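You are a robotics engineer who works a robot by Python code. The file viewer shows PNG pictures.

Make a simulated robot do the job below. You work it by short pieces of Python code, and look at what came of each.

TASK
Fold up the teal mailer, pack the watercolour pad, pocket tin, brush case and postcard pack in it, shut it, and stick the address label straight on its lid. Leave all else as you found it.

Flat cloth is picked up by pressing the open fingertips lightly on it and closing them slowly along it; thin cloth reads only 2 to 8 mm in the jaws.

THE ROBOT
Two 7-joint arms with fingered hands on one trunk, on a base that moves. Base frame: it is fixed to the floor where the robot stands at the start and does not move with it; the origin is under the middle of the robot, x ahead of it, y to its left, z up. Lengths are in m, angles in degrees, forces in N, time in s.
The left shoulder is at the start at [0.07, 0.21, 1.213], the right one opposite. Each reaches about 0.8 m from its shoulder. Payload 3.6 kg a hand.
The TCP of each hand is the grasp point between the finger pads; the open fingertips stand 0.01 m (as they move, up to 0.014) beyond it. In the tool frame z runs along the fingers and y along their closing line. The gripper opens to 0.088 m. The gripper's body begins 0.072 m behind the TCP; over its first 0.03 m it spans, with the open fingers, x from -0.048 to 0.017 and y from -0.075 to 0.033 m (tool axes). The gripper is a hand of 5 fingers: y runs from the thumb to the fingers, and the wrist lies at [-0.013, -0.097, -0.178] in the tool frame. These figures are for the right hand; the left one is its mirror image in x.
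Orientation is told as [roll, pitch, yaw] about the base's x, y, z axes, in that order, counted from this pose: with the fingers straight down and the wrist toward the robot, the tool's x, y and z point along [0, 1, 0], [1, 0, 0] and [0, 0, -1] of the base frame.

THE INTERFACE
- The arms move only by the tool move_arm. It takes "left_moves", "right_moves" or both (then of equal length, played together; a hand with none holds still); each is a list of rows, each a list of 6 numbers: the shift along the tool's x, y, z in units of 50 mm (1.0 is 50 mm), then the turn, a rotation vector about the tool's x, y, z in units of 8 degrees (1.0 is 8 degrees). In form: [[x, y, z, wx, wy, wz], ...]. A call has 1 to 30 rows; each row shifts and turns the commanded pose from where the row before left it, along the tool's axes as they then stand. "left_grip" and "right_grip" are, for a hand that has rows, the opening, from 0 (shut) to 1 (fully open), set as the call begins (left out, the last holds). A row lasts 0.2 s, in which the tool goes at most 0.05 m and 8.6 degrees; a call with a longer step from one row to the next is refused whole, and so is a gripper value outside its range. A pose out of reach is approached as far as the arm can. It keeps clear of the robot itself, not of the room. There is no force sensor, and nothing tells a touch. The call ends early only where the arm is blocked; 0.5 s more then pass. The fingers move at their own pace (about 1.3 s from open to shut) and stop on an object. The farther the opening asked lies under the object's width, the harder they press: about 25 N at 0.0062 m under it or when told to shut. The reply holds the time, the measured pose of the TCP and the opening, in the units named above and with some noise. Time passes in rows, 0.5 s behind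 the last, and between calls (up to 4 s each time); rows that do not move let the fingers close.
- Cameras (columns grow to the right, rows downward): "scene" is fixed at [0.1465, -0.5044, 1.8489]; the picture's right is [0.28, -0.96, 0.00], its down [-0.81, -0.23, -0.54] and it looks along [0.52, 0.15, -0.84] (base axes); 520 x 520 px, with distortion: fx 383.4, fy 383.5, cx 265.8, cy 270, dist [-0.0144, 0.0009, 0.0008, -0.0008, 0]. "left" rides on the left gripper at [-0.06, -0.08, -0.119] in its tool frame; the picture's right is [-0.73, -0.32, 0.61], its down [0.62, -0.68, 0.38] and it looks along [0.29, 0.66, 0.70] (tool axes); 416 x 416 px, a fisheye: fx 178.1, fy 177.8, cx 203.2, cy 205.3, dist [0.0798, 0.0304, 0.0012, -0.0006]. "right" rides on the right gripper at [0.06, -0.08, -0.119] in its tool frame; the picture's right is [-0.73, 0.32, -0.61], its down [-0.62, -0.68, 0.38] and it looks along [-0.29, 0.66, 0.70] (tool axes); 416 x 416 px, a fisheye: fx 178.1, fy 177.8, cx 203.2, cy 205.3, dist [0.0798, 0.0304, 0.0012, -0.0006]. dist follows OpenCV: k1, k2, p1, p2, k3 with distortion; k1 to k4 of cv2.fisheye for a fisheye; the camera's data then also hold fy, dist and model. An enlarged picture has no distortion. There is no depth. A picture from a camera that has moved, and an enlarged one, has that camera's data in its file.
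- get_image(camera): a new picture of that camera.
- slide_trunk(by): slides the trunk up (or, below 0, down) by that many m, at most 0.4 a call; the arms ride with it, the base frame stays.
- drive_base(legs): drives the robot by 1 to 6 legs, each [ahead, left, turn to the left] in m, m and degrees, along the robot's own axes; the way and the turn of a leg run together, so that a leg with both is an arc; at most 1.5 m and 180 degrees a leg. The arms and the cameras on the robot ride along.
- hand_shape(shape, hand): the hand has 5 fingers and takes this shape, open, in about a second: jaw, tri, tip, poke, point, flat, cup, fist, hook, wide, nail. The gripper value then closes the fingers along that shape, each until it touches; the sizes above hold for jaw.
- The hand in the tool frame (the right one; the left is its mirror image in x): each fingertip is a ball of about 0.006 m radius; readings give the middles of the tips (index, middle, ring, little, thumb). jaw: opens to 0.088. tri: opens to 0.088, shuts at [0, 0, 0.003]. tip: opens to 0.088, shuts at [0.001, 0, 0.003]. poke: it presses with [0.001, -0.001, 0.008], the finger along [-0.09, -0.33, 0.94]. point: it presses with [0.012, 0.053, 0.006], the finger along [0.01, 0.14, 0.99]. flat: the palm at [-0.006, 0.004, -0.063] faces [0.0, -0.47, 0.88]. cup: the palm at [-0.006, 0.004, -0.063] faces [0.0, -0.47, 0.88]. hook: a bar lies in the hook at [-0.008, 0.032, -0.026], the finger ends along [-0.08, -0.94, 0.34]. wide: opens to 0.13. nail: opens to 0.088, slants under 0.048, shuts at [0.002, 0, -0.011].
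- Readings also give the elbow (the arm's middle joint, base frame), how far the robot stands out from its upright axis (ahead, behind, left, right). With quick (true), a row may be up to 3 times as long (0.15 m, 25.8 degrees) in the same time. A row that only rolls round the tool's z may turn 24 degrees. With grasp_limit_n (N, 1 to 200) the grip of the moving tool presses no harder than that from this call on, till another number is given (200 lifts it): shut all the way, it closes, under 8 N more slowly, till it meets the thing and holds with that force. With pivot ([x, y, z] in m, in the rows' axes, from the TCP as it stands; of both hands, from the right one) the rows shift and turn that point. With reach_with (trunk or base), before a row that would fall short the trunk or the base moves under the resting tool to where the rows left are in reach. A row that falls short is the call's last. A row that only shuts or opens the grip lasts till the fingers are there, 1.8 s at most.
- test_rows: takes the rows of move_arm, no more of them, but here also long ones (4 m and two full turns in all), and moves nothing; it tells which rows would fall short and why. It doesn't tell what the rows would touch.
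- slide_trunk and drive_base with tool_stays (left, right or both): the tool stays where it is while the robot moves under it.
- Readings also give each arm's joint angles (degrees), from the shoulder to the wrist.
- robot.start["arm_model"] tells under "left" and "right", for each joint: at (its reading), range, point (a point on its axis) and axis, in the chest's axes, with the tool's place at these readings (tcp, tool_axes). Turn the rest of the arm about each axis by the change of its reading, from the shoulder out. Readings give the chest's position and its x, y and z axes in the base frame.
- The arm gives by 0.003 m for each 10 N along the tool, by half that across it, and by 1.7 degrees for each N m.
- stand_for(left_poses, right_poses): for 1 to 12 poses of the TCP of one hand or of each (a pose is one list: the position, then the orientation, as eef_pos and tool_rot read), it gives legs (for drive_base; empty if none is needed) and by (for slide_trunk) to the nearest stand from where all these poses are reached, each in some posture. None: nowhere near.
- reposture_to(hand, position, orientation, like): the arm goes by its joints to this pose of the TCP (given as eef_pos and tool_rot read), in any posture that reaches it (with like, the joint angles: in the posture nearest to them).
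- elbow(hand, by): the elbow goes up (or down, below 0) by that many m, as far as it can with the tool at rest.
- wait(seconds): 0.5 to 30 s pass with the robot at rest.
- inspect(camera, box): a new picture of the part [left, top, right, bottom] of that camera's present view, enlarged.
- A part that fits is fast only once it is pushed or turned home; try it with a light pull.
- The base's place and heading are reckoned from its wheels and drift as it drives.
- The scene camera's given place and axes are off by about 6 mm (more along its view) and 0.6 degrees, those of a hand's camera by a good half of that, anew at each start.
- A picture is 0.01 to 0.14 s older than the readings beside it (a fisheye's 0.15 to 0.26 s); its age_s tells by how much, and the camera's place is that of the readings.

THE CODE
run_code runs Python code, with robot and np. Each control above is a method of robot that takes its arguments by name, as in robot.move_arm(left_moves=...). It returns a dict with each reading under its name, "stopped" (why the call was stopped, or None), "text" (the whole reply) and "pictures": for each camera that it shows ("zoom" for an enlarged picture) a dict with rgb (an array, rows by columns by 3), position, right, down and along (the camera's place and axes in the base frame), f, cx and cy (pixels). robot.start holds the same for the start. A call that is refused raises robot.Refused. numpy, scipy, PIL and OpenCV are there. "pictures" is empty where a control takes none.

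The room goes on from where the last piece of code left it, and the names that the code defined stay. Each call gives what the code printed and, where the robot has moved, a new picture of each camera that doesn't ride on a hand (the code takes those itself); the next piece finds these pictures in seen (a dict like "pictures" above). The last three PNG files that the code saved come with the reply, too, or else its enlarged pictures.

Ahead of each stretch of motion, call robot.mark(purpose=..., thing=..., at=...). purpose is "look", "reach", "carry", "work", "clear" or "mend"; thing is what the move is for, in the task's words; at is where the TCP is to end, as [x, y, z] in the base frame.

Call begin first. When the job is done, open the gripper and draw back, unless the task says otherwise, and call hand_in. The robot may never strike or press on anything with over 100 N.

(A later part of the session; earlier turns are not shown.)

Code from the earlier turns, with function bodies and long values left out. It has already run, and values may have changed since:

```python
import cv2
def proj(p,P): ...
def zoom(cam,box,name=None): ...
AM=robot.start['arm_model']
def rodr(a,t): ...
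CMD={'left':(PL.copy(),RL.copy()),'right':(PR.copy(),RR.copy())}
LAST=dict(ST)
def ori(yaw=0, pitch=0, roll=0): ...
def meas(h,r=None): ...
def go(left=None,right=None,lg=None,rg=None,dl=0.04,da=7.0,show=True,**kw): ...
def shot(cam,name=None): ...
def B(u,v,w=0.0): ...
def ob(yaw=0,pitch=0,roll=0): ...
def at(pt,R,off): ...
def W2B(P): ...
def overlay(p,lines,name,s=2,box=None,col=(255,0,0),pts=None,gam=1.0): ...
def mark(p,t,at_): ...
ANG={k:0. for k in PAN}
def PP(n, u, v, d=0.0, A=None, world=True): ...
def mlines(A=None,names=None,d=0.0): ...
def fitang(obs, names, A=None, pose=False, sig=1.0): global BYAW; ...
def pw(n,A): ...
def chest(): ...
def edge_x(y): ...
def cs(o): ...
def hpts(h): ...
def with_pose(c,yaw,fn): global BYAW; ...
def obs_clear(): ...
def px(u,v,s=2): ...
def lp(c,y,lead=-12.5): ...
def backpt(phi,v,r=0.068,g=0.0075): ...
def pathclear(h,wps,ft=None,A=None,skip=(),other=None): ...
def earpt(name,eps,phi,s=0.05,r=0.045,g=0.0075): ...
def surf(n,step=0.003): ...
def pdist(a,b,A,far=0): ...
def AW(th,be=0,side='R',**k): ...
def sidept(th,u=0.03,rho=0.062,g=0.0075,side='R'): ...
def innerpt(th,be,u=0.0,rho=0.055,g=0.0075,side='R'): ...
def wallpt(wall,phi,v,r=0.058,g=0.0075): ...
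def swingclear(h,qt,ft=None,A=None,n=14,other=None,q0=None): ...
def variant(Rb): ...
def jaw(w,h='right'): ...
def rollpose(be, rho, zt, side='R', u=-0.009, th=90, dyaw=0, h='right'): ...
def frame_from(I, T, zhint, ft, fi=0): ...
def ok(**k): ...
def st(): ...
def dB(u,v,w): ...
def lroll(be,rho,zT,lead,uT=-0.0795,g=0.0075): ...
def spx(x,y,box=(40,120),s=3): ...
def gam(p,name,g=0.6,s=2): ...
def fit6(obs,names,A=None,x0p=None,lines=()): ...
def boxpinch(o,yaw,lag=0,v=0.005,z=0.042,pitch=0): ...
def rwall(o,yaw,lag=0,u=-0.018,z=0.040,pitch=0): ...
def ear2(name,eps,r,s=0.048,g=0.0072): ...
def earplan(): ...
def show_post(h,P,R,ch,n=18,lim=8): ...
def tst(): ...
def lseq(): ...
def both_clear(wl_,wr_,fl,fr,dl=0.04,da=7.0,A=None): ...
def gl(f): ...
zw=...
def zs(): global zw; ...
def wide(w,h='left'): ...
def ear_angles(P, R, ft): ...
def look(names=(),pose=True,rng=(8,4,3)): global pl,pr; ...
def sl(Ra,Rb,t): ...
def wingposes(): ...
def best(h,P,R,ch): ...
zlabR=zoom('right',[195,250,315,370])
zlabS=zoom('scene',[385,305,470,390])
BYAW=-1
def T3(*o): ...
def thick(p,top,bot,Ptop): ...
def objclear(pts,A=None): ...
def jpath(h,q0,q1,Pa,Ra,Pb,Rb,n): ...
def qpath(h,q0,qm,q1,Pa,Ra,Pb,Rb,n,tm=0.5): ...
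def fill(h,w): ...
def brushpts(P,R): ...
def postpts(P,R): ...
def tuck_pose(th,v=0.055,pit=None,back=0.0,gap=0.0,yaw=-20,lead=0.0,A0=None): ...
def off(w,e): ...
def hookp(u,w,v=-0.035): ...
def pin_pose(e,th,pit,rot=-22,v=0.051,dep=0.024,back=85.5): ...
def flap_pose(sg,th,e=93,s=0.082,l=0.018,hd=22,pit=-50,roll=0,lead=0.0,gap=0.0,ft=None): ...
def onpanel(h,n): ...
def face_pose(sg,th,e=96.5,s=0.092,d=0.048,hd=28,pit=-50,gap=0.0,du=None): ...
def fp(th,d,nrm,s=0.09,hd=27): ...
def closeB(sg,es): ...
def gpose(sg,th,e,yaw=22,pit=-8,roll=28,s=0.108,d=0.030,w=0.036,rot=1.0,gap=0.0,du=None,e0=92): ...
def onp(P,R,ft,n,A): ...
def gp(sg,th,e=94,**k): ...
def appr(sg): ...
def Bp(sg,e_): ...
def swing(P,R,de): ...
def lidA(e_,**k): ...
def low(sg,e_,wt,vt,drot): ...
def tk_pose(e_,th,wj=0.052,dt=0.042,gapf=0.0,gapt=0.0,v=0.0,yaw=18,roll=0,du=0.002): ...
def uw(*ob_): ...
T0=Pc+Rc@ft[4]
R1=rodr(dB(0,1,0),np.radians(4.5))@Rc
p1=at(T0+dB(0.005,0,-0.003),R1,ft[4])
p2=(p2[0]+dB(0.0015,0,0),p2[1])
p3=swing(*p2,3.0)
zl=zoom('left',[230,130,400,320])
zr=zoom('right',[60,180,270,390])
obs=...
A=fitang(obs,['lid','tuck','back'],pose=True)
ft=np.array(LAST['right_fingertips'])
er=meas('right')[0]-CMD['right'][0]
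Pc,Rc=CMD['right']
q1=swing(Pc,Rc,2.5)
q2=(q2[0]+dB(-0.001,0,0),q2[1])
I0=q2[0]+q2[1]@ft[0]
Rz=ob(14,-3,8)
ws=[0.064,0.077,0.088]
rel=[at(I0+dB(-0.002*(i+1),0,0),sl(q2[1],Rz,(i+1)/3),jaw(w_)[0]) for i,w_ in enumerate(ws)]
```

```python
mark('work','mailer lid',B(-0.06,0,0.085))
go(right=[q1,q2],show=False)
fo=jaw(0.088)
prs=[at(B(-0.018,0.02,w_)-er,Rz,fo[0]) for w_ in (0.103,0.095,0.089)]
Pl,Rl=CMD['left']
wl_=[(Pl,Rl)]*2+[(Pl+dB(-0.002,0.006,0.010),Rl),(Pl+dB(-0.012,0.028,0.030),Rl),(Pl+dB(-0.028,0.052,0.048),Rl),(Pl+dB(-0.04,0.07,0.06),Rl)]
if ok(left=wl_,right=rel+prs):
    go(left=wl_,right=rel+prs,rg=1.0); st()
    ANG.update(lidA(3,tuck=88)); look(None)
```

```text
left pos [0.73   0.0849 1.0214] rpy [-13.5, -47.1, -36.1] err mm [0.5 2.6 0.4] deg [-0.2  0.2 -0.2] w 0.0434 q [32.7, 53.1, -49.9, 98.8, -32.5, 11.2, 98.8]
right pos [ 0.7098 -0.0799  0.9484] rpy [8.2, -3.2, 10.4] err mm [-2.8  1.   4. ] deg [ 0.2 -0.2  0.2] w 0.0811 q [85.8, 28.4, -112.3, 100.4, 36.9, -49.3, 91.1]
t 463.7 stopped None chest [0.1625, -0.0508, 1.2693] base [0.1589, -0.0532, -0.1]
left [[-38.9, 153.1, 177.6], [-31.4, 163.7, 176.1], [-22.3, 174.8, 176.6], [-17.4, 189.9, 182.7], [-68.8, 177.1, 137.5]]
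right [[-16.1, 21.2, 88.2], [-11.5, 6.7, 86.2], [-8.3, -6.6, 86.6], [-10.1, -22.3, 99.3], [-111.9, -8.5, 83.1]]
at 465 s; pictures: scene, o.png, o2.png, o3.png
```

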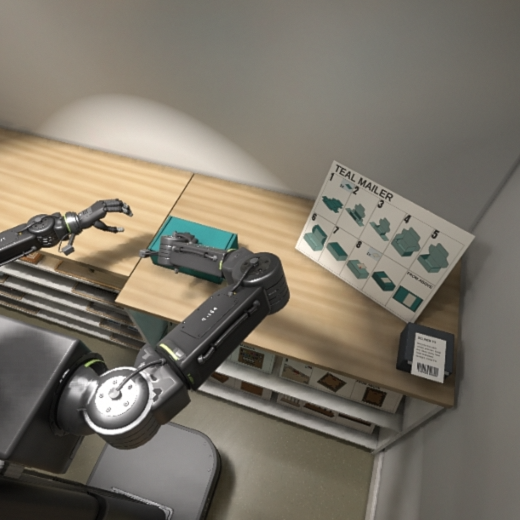

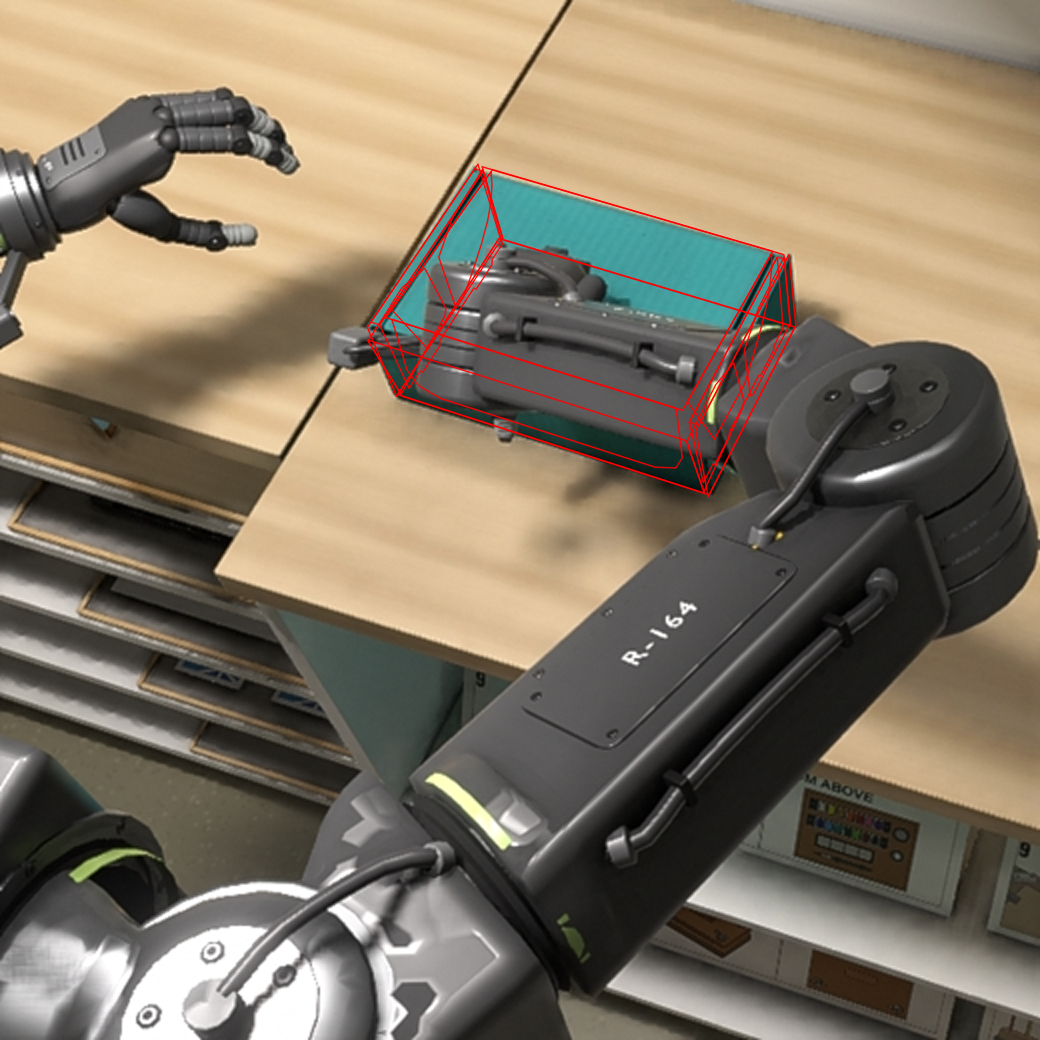

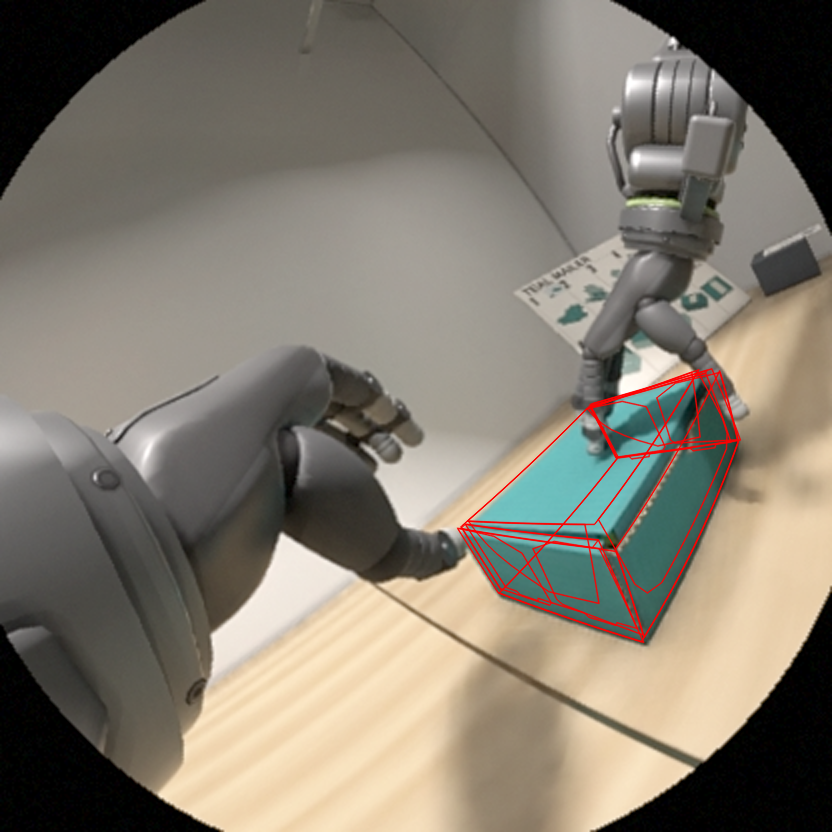

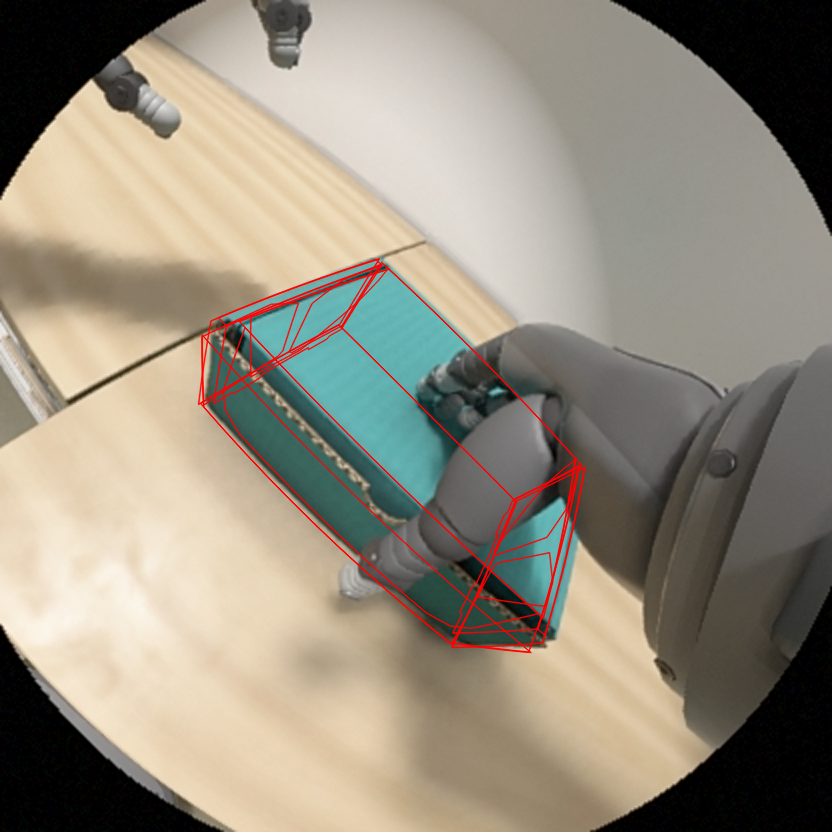

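```python
go(right=[(CMD['right'][0]+dB(-0.002,0,-0.004),None),(CMD['right'][0]+dB(-0.003,0,-0.008),None)]); st()
zl=zoom('left',[220,170,380,330]); gam(zl,'a.png',0.7); zr=zoom('right',[80,110,300,330]); gam(zr,'b.png',0.7)
```

```text
right pos [ 0.7068 -0.0802  0.943 ] rpy [8.1, -3.4, 10.4] err mm [-2.8  0.5  6.6] deg [ 0.2 -0.4  0.2] w 0.0812 q [84.8, 28.3, -112.3, 100.3, 35.4, -49.4, 91.9]
t 467.7 stopped None chest [0.1608, -0.0519, 1.2691] base [0.1589, -0.0532, -0.1]
left [[-39.2, 153.0, 177.7], [-31.8, 163.6, 176.2], [-22.7, 174.7, 176.7], [-17.8, 189.8, 182.8], [-69.1, 177.0, 137.6]]
right [[-19.1, 20.7, 83.0], [-14.3, 7.2, 79.5], [-11.3, -7.1, 81.4], [-12.2, -22.5, 95.0], [-114.8, -9.0, 77.5]]
at 469 s; pictures: scene, a.png, b.png
```

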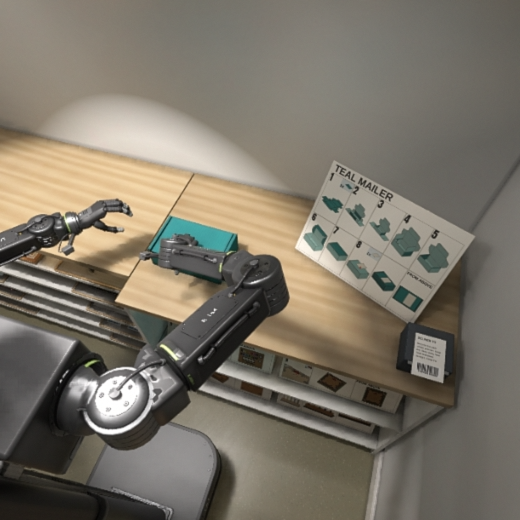

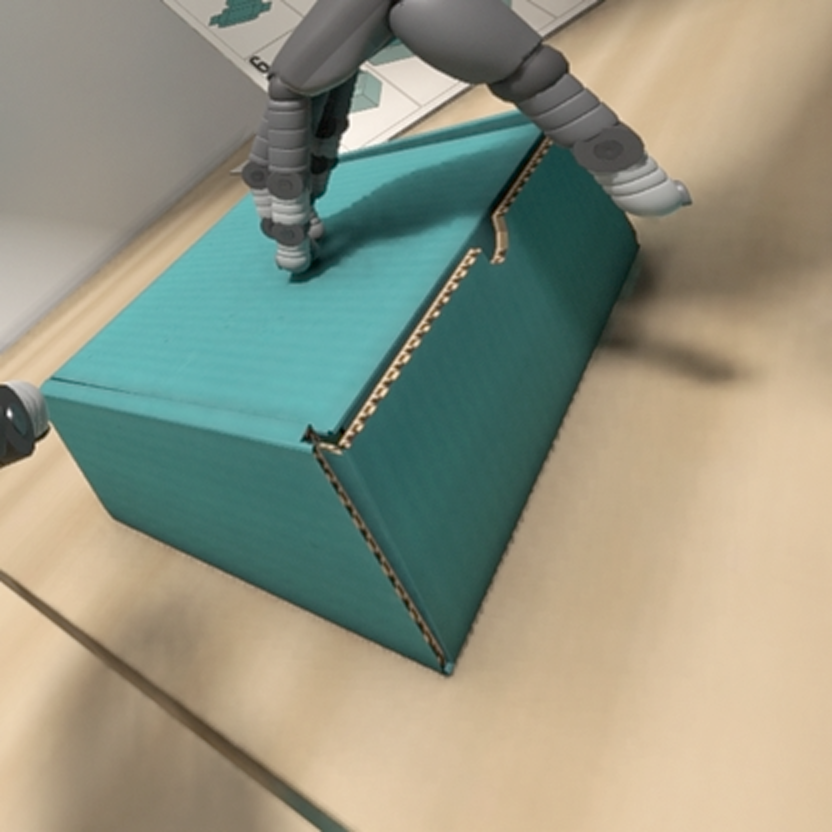

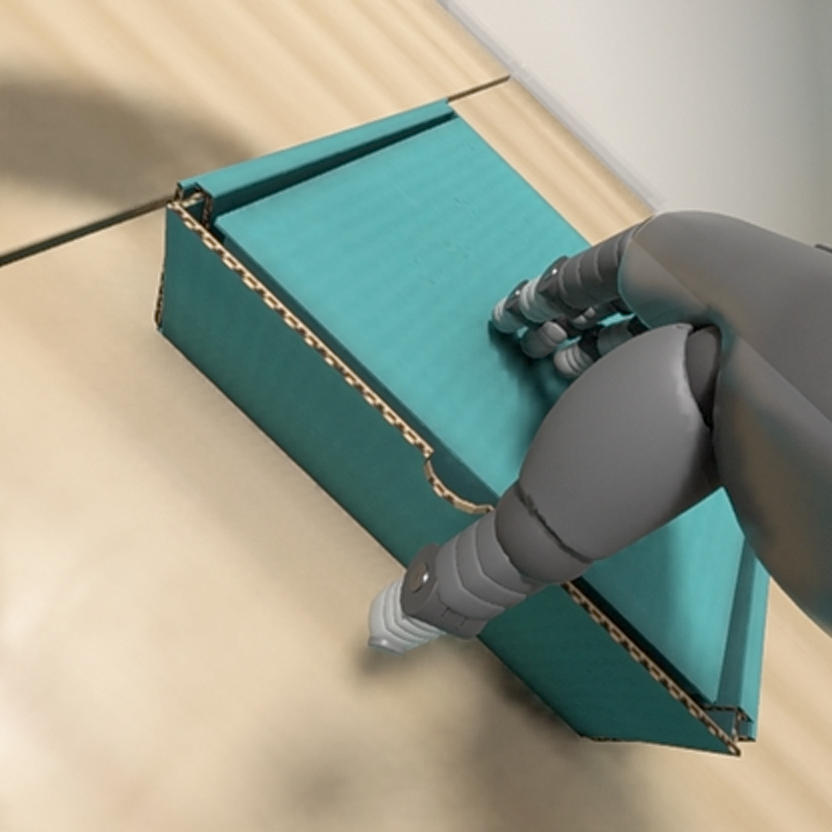

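```python
cR=((522,236),(600,313),(533,492),(629,575)); cS=((378,337),(745,438),(320,834),(711,951))
LB=np.array([T3((zlabR,px(*a)),(zlabS,px(*b))) for a,b in zip(cR,cS)])
print(np.linalg.norm(LB[0]-LB[1]),np.linalg.norm(LB[2]-LB[3]),np.linalg.norm(LB[0]-LB[2]),np.linalg.norm(LB[1]-LB[3]))
zS=zoom('scene',[388,312,468,392]); gam(zS,'a.png',0.7); gam(zlabR,'b.png',0.7)
zB=zoom('scene',[335,250,435,330]); gam(zB,'c.png',0.9)
```

```text
[ 0.6553 -0.7526  0.9421] [1.1 1.1]
[ 0.6535 -0.8275  0.9428] [1. 1.]
[ 0.5424 -0.7492  0.9419] [1.4 1.4]
[ 0.5406 -0.8243  0.9425] [0.9 0.9]
0.07493160759998892 0.07515524350703054 0.11300788315335589 0.11295540547968039
at 473 s; pictures: a.png, b.png, c.png
```

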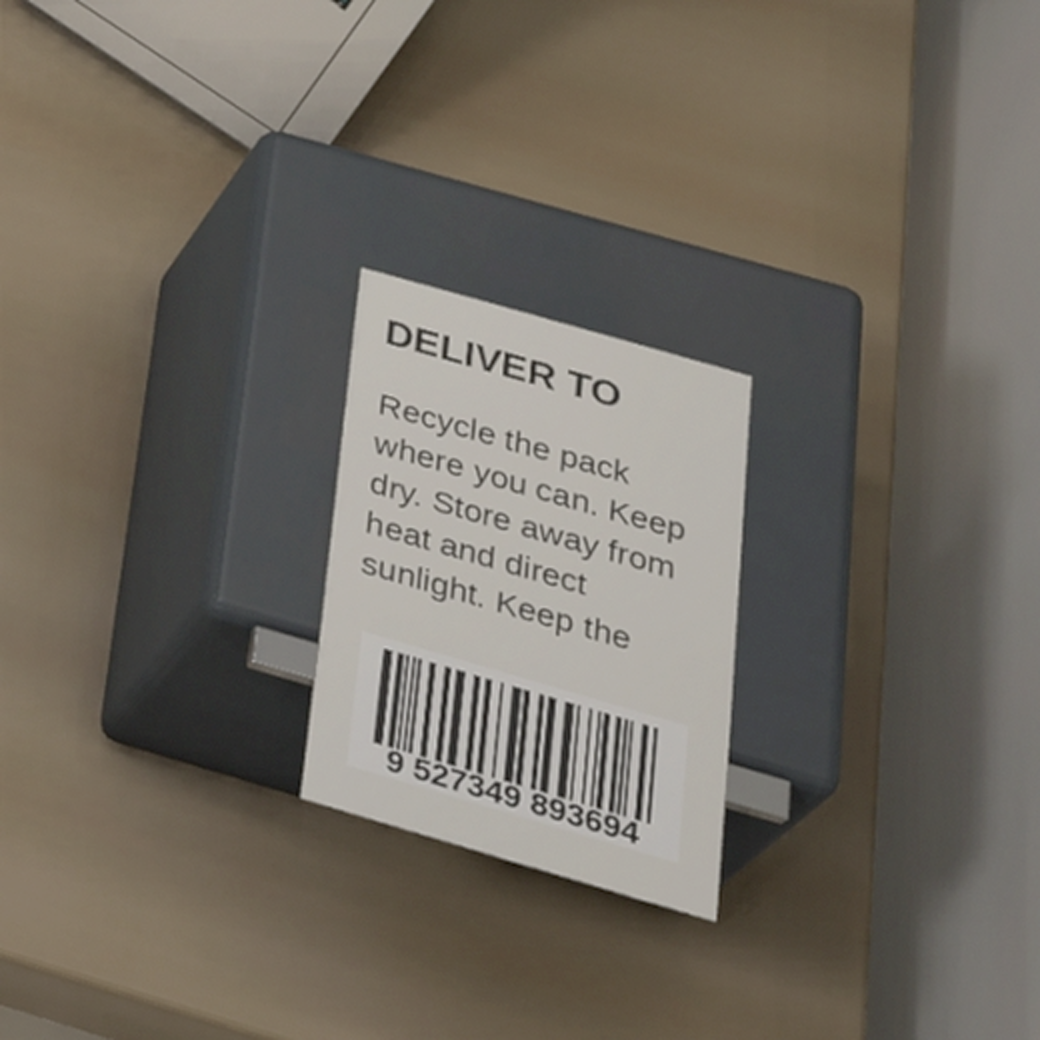

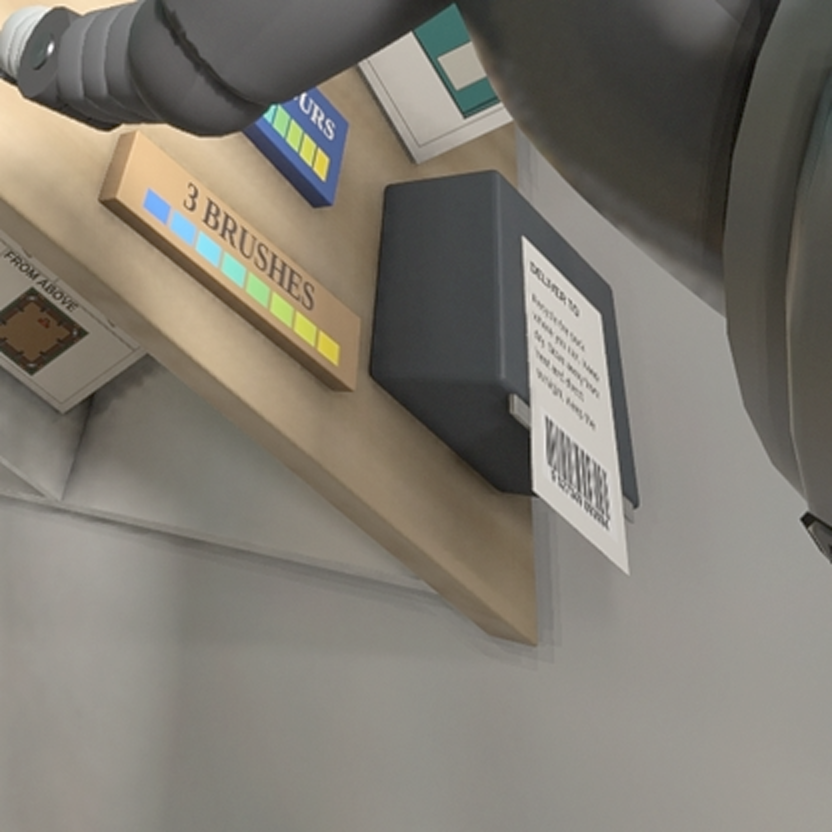

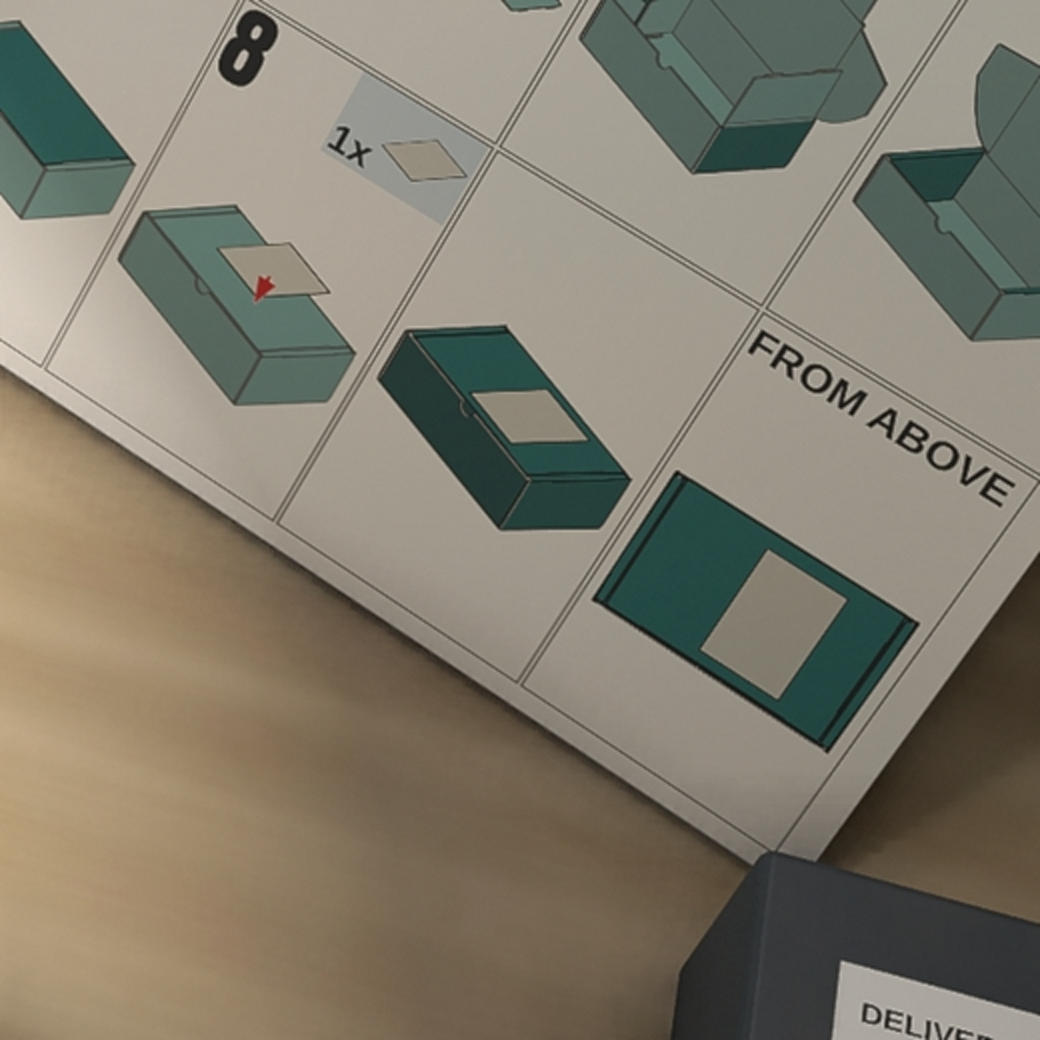

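```python
import inspect as _i
print(CMD); print(meas('right'))
```

```text
{'left': (array([0.7295, 0.0823, 1.021 ]), array([[ 0.7089,  0.5496,  0.442 ],
       [ 0.6882, -0.4018, -0.6041],
       [-0.1544,  0.7325, -0.663 ]])), 'right': (array([ 0.7096, -0.0807,  0.9364]), array([[-0.1834,  0.9827,  0.0262],
       [ 0.9732,  0.1777,  0.1462],
       [ 0.139 ,  0.0523, -0.9889]]))}
(array([ 0.7068, -0.0802,  0.943 ]), array([[-0.1869,  0.9818,  0.0323],
       [ 0.9723,  0.1802,  0.1492],
       [ 0.1407,  0.0593, -0.9883]]))
at 473 s; pictures: none, as the robot has not moved
```

```python
ps=shot('scene'); gam(ps,'a.png',0.8,2)
c,_=proj(ps,np.array([0.62,-0.79,0.93])),None
print(c)
c=np.ravel(c)
zS2=zoom('scene',[c[0]-45,c[1]-45,c[0]+45,c[1]+45]); gam(zS2,'b.png',0.6,2)
print(LAST.keys()); print({k:LAST[k] for k in LAST if k!='text'})
```

```text
[[428.4562 351.1885]]
dict_keys(['stopped', 'text', 'time_s', 'left_eef_pos', 'left_tool_rot', 'left_width', 'left_shape', 'left_fingertips', 'left_joint angles', 'left_elbow', 'right_eef_pos', 'right_tool_rot', 'right_width', 'right_shape', 'right_fingertips', 'right_joint angles', 'right_elbow', "right joints allow a turn about the tool's z of", 'trunk travel left (down, up)', 'robot x, y, heading', 'stands out', 'chest position', 'chest axes'])
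{'stopped': None, 'time_s': 467.7, 'left_eef_pos': [0.7296, 0.0848, 1.0215], 'left_tool_rot': [-13.5, -47.1, -36.1], 'left_width': 0.0434, 'left_shape': 'wide', 'left_fingertips': [[-0.0042, 0.0271, 0.0043], [0.0087, 0.0264, 0.0027], [0.0228, 0.028, 0.0003], [0.0361, 0.0298, -0.0101], [-0.0002, -0.0282, 0.0027]], 'left_joint angles': [32.7, 53.0, -49.9, 98.8, -32.5, 11.3, 98.8], 'left_elbow': [0.3563, 0.389, 1.1123], 'right_eef_pos': [0.7068, -0.0802, 0.943], 'right_tool_rot': [8.1, -3.4, 10.4], 'right_width': 0.0812, 'right_shape': 'jaw', 'right_fingertips': [[0.0061, 0.05, 0.0024], [-0.0085, 0.0512, 0.0039], [-0.0227, 0.0507, -0.0001], [-0.0353, 0.0469, -0.0159], [0.0008, -0.0502, 0.0011]], 'right_joint angles': [84.8, 28.3, -112.3, 100.3, 35.4, -49.4, 91.9], 'right_elbow': [0.5076, -0.3894, 1.2344], "right joints allow a turn about the tool's z of": [110.0, -50.0], 'trunk travel left (down, up)': [-0.804, 0.136], 'robot x, y, heading': [0.1589, -0.0532, -0.1], 'stands out': [0.616, 0.267, 0.52, 0.402], 'chest position': [0.1608, -0.0519, 1.2691], 'chest axes': [[1.0, -0.0042, -0.0022], [0.0042, 1.0, -0.0005], [0.0022, 0.0005, 1.0]]}
at 476 s; pictures: a.png, b.png
```

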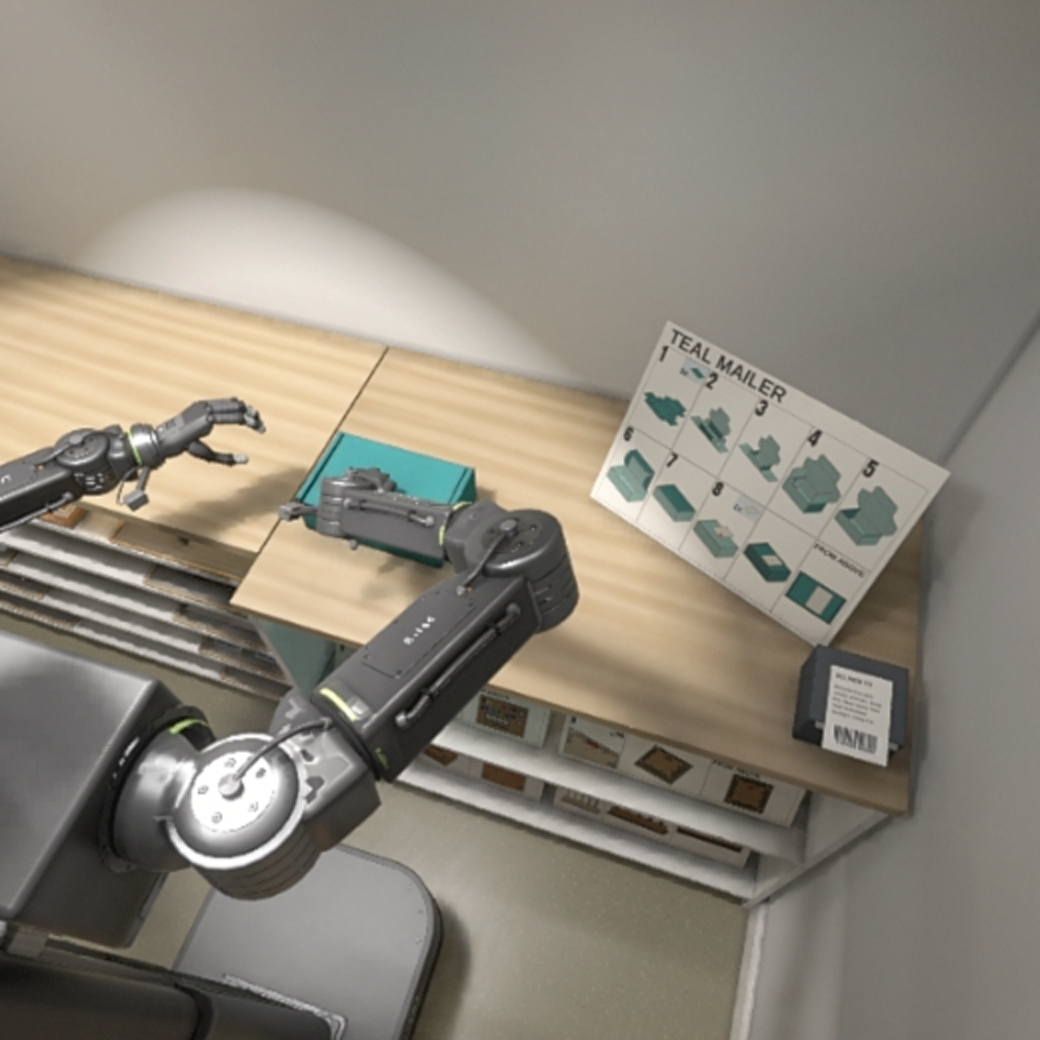

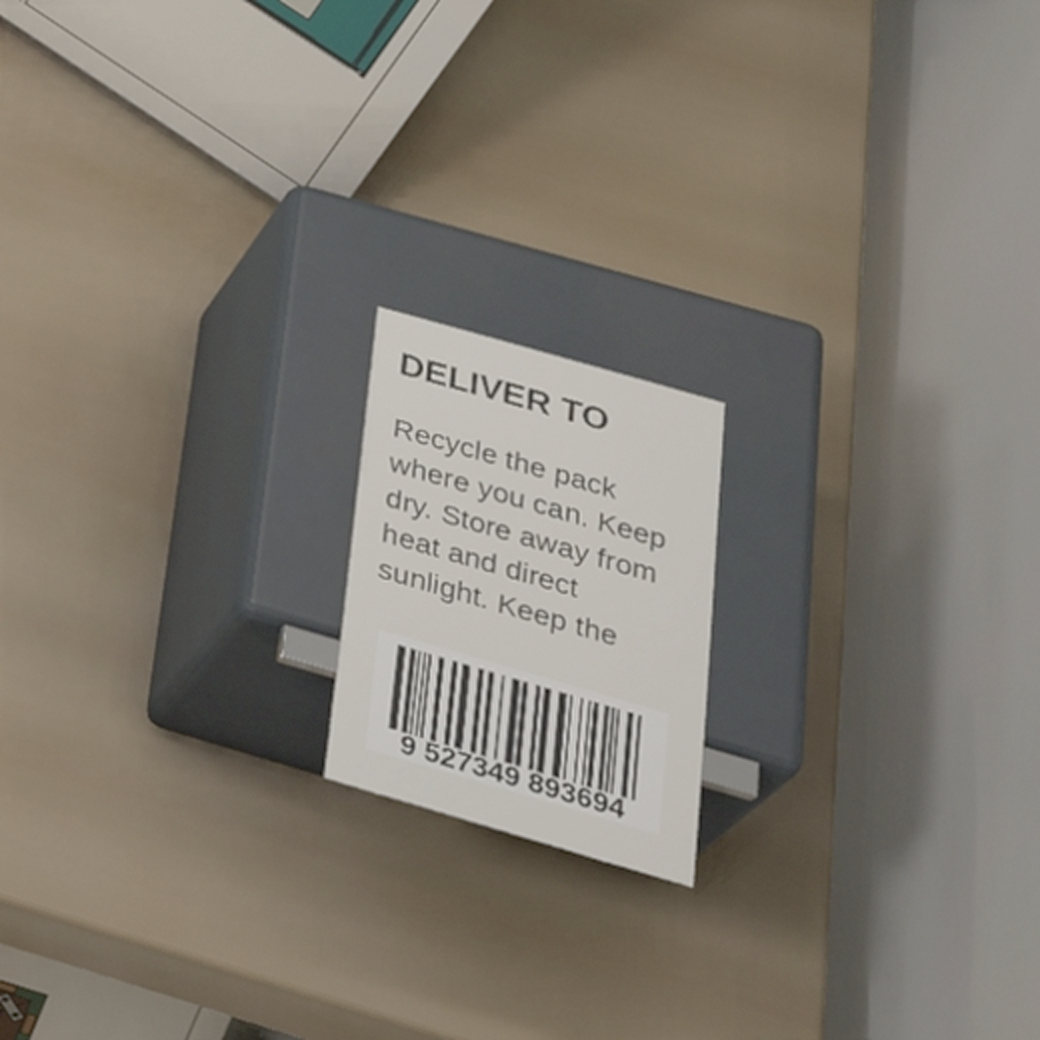

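```python
z1=zoom('scene',[340,240,440,330]); gam(z1,'a.png',0.8,2)
z2=zoom('scene',[338,240,392,290]); gam(z2,'b.png',0.8,2)
z3=zoom('scene',[380,265,440,325]); gam(z3,'c.png',0.8,2)
```

```text
at 480 s; pictures: a.png, b.png, c.png
```

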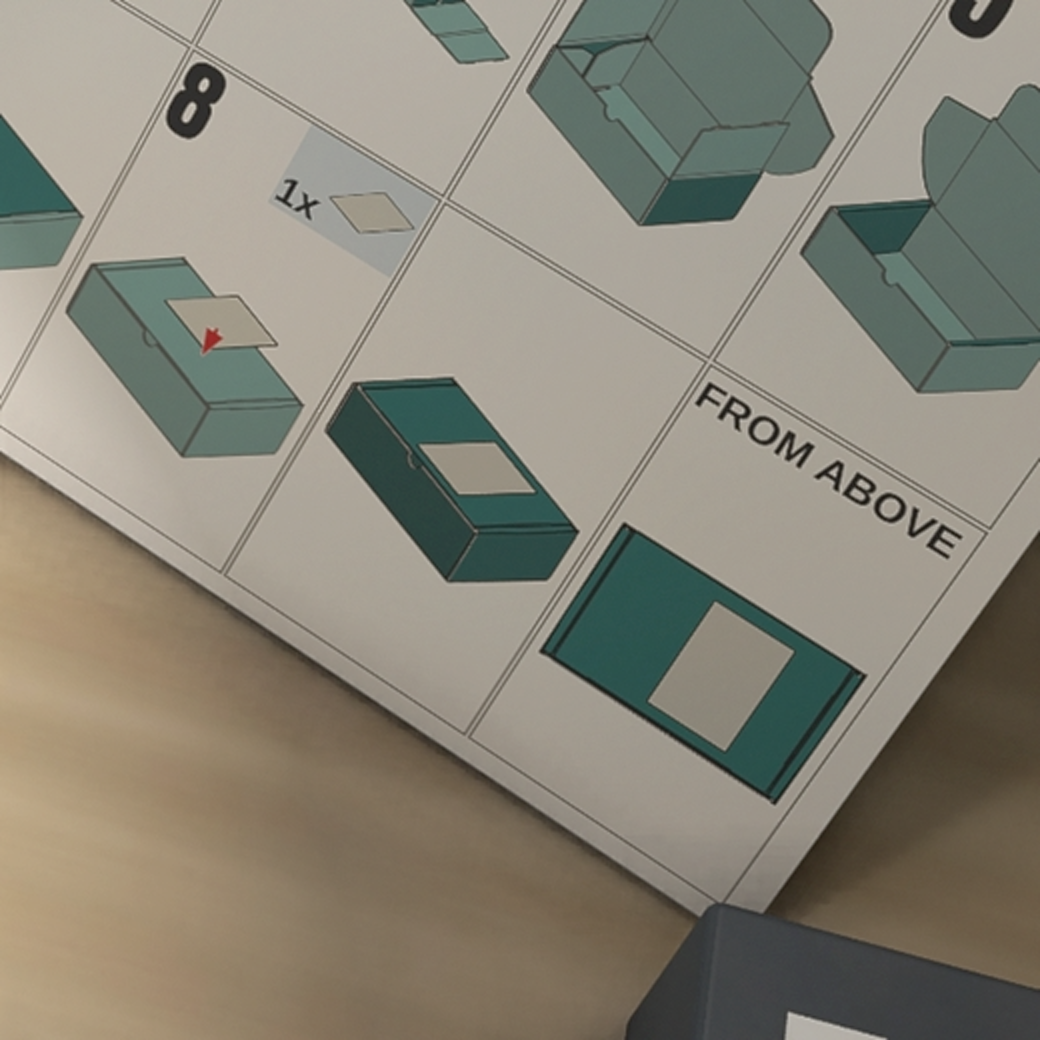

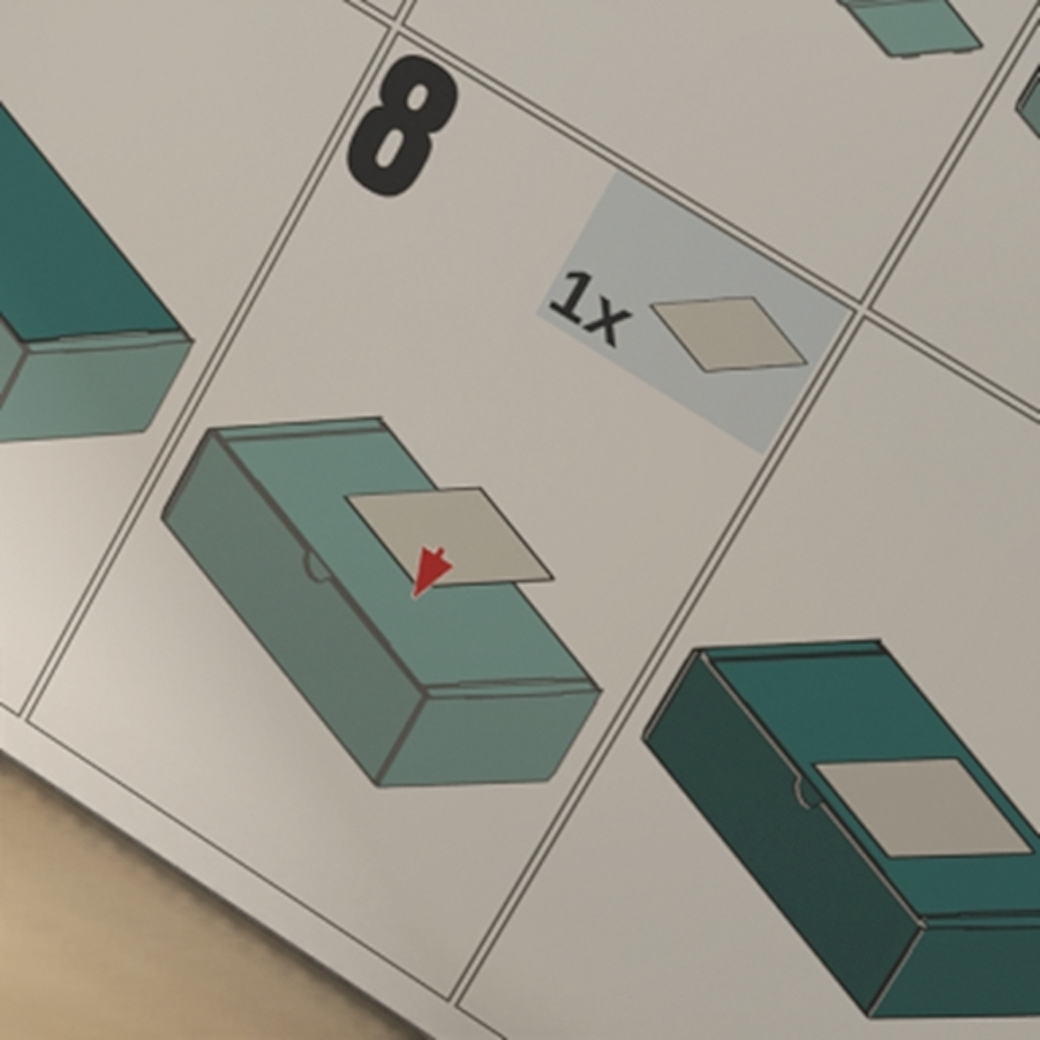

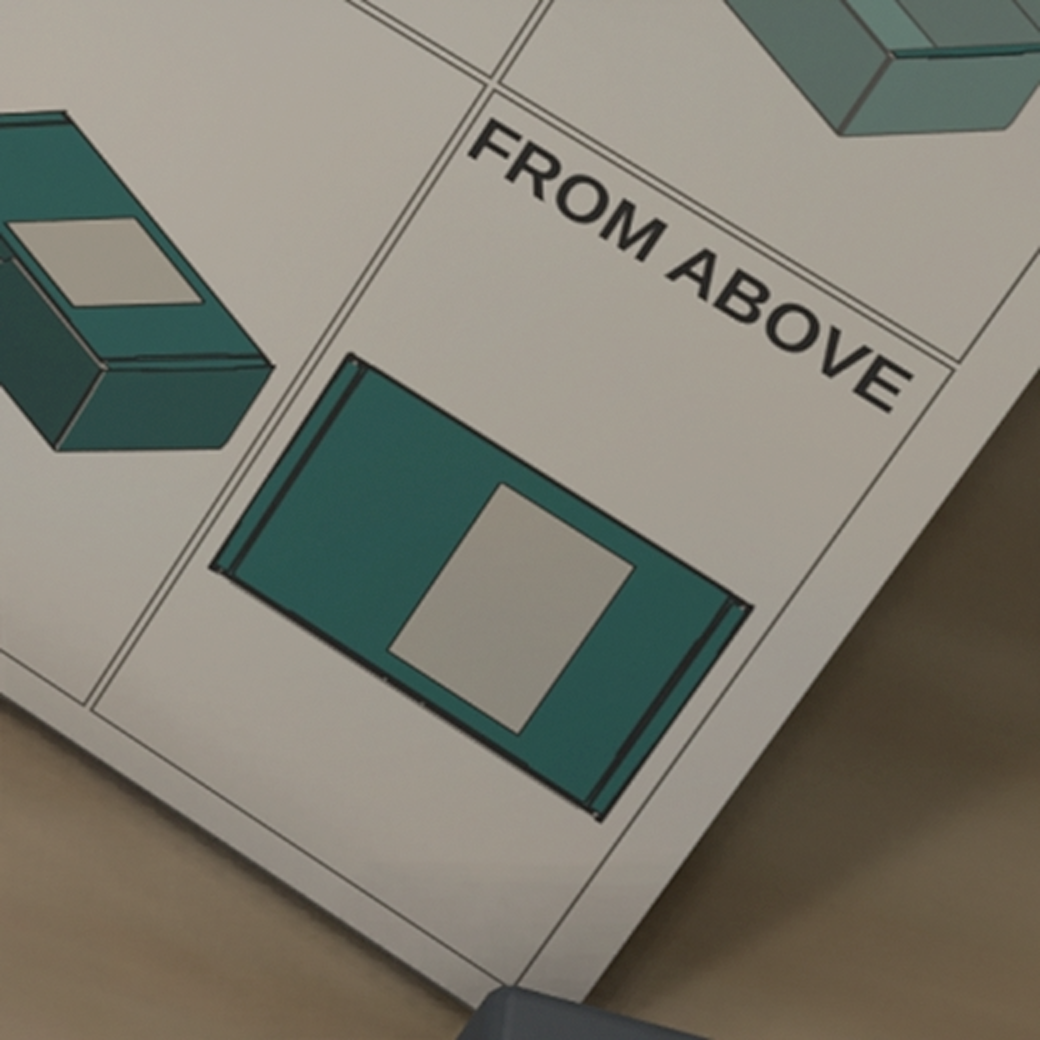

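```python
src=np.float32([(351,353),(753,606),(600,820),(209,567)])
dst=np.float32([(74,114),(74,-114),(-74,-114),(-74,114)])
H=cv2.getPerspectiveTransform(src,dst)
q=cv2.perspectiveTransform(np.float32([[(501,483),(634,567),(519,735),(388,650)]]),H)[0]; print(q.round(1),q.mean(0))
print(AM['right']['range']); print(chest())
LBc=np.array([0.598,-0.788,0.9423]); LY=-1.5
def Rz_(a): return rodr(np.array([0,0,1.]),np.radians(a))
Gp=LBc+Rz_(LY)@np.array([-0.0565+0.010,0,0])
def placepose(psi,th,v0=-0.020,ins=0.010,lift=0.0):
    Rl=Rz_(BYAW)@rodr(np.array([0,1.,0]),np.radians(th))
    far=B(0.004+0.0565,v0,0.0765+lift)
    return far+Rl@np.array([-0.113+ins,0,0]), Rl@ori(psi,-90)
for psi in (0,-15,-30,-45):
    for cz in (1.27,1.15,1.05):
        ch=[0.1608,-0.0519,cz]
        print(psi,cz,'pick',best('right',Gp,ori(LY+psi,-90),ch))
        P,R=placepose(psi,20); print('      place',best('right',P,R,ch))
```

```text
[[ 57.1  18. ]
 [ 57.1 -57.4]
 [-58.2 -58.5]
 [-58.   17.4]] [ -0.5172 -20.1271]
[[-66.0, 170.0], [-23.0, 147.0], [-147.0, 147.0], [2.0, 144.0], [-164.0, 164.0], [-81.0, 81.0], [-172.0, 172.0]]
[ 0.1608 -0.0519  1.2691]
0 1.27 pick NONE
      place mg 32 [12, 9, -43, 87, -99, -48, 107] e[ 0.31 -0.29  0.98] | mg 32 [12, 9, -43, 87, 81, 48, -73] e[ 0.31 -0.29  0.98]
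0 1.15 pick NONE
      place mg 32 [17, 12, -43, 107, -73, -49, 77] e[ 0.34 -0.31  0.87] | mg 32 [17, 12, -43, 107, 107, 49, -103] e[ 0.34 -0.31  0.87]
0 1.05 pick mg 6 [-3, 66, 13, 33, -155, -75, -123] e[ 0.25 -0.54  0.93] | mg 8 [1, 61, 28, 33, 5, 73, 63] e[ 0.26 -0.54  0.91]
      place mg 27 [22, 6, -36, 117, -55, -50, 51] e[ 0.37 -0.27  0.78] | mg 27 [22, 6, -36, 117, 125, 50, -129] e[ 0.37 -0.27  0.78]
-15 1.27 pick NONE
      place mg 21 [10, -2, -37, 80, -108, -55, 98] e[ 0.31 -0.23  0.97] | mg 21 [10, -2, -37, 80, 72, 55, -82] e[ 0.31 -0.23  0.97]
-15 1.15 pick mg 8 [2, 54, 13, 28, -155, -73, -140] e[ 0.26 -0.51  0.98] | mg 9 [5, 50, 30, 28, 4, 72, 45] e[ 0.27 -0.5   0.97]
      place mg 23 [15, 0, -39, 101, -87, -55, 70] e[ 0.33 -0.24  0.86] | mg 23 [15, 0, -39, 101, 93, 55, -110] e[ 0.33 -0.24  0.86]
-15 1.05 pick mg 24 [-26, 60, 31, 59, -140, -55, -147] e[ 0.19 -0.54  0.92] | mg 29 [-21, 56, 36, 59, 29, 52, 38] e[ 0.19 -0.53  0.9 ]
      place mg 21 [24, -1, -40, 111, -71, -60, 49] e[ 0.37 -0.24  0.78] | mg 21 [24, -1, -40, 111, 109, 60, -131] e[ 0.37 -0.24  0.78]
-30 1.27 pick NONE
      place mg 11 [15, -10, -37, 68, -111, -70, 92] e[ 0.33 -0.19  0.99] | mg 11 [15, -10, -37, 68, 69, 70, -88] e[ 0.33 -0.19  0.99]
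-30 1.15 pick mg 10 [-9, 46, 27, 52, -147, -55, -162] e[ 0.22 -0.49  0.95] | mg 28 [-6, 42, 34, 52, 21, 53, 23] e[ 0.23 -0.48  0.93]
      place mg 14 [18, -7, -40, 90, -97, -67, 67] e[ 0.34 -0.2   0.87] | mg 14 [18, -7, -40, 90, 83, 67, -113] e[ 0.34 -0.2   0.87]
-30 1.05 pick mg 3 [-22, 50, 39, 73, -137, -39, -169] e[ 0.18 -0.51  0.87] | mg 42 [-22, 50, 39, 73, 43, 39, 11] e[ 0.18 -0.51  0.87]
      place mg 12 [26, -8, -41, 101, -85, -69, 48] e[ 0.38 -0.2   0.79] | mg 12 [26, -8, -41, 101, 95, 69, -132] e[ 0.38 -0.2   0.79]
-45 1.27 pick NONE
      place mg 0 [21, -22, -25, 49, -124, -81, 92] e[ 0.35 -0.14  1.02] | mg 0 [21, -22, -25, 49, 56, 81, -88] e[ 0.35 -0.14  1.02]
-45 1.15 pick mg 10 [-17, 60, 0, 62, -93, -68, 162] e[ 0.21 -0.53  0.99] | mg 35 [-6, 36, 35, 62, 36, 46, -3] e[ 0.23 -0.46  0.91]
      place mg 4 [19, -19, -32, 76, -114, -72, 67] e[ 0.35 -0.15  0.89] | mg 4 [19, -19, -32, 76, 66, 72, -113] e[ 0.35 -0.15  0.89]
-45 1.05 pick mg 21 [-36, 61, 28, 81, -88, -56, 151] e[ 0.17 -0.54  0.93] | mg 44 [-19, 45, 38, 81, 66, 37, -24] e[ 0.19 -0.49  0.85]
      place mg 4 [30, -15, -39, 88, -98, -77, 48] e[ 0.39 -0.17  0.81] | mg 4 [30, -15, -39, 88, 82, 77, -132] e[ 0.39 -0.17  0.81]
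at 480 s; pictures: none, as the robot has not moved
```

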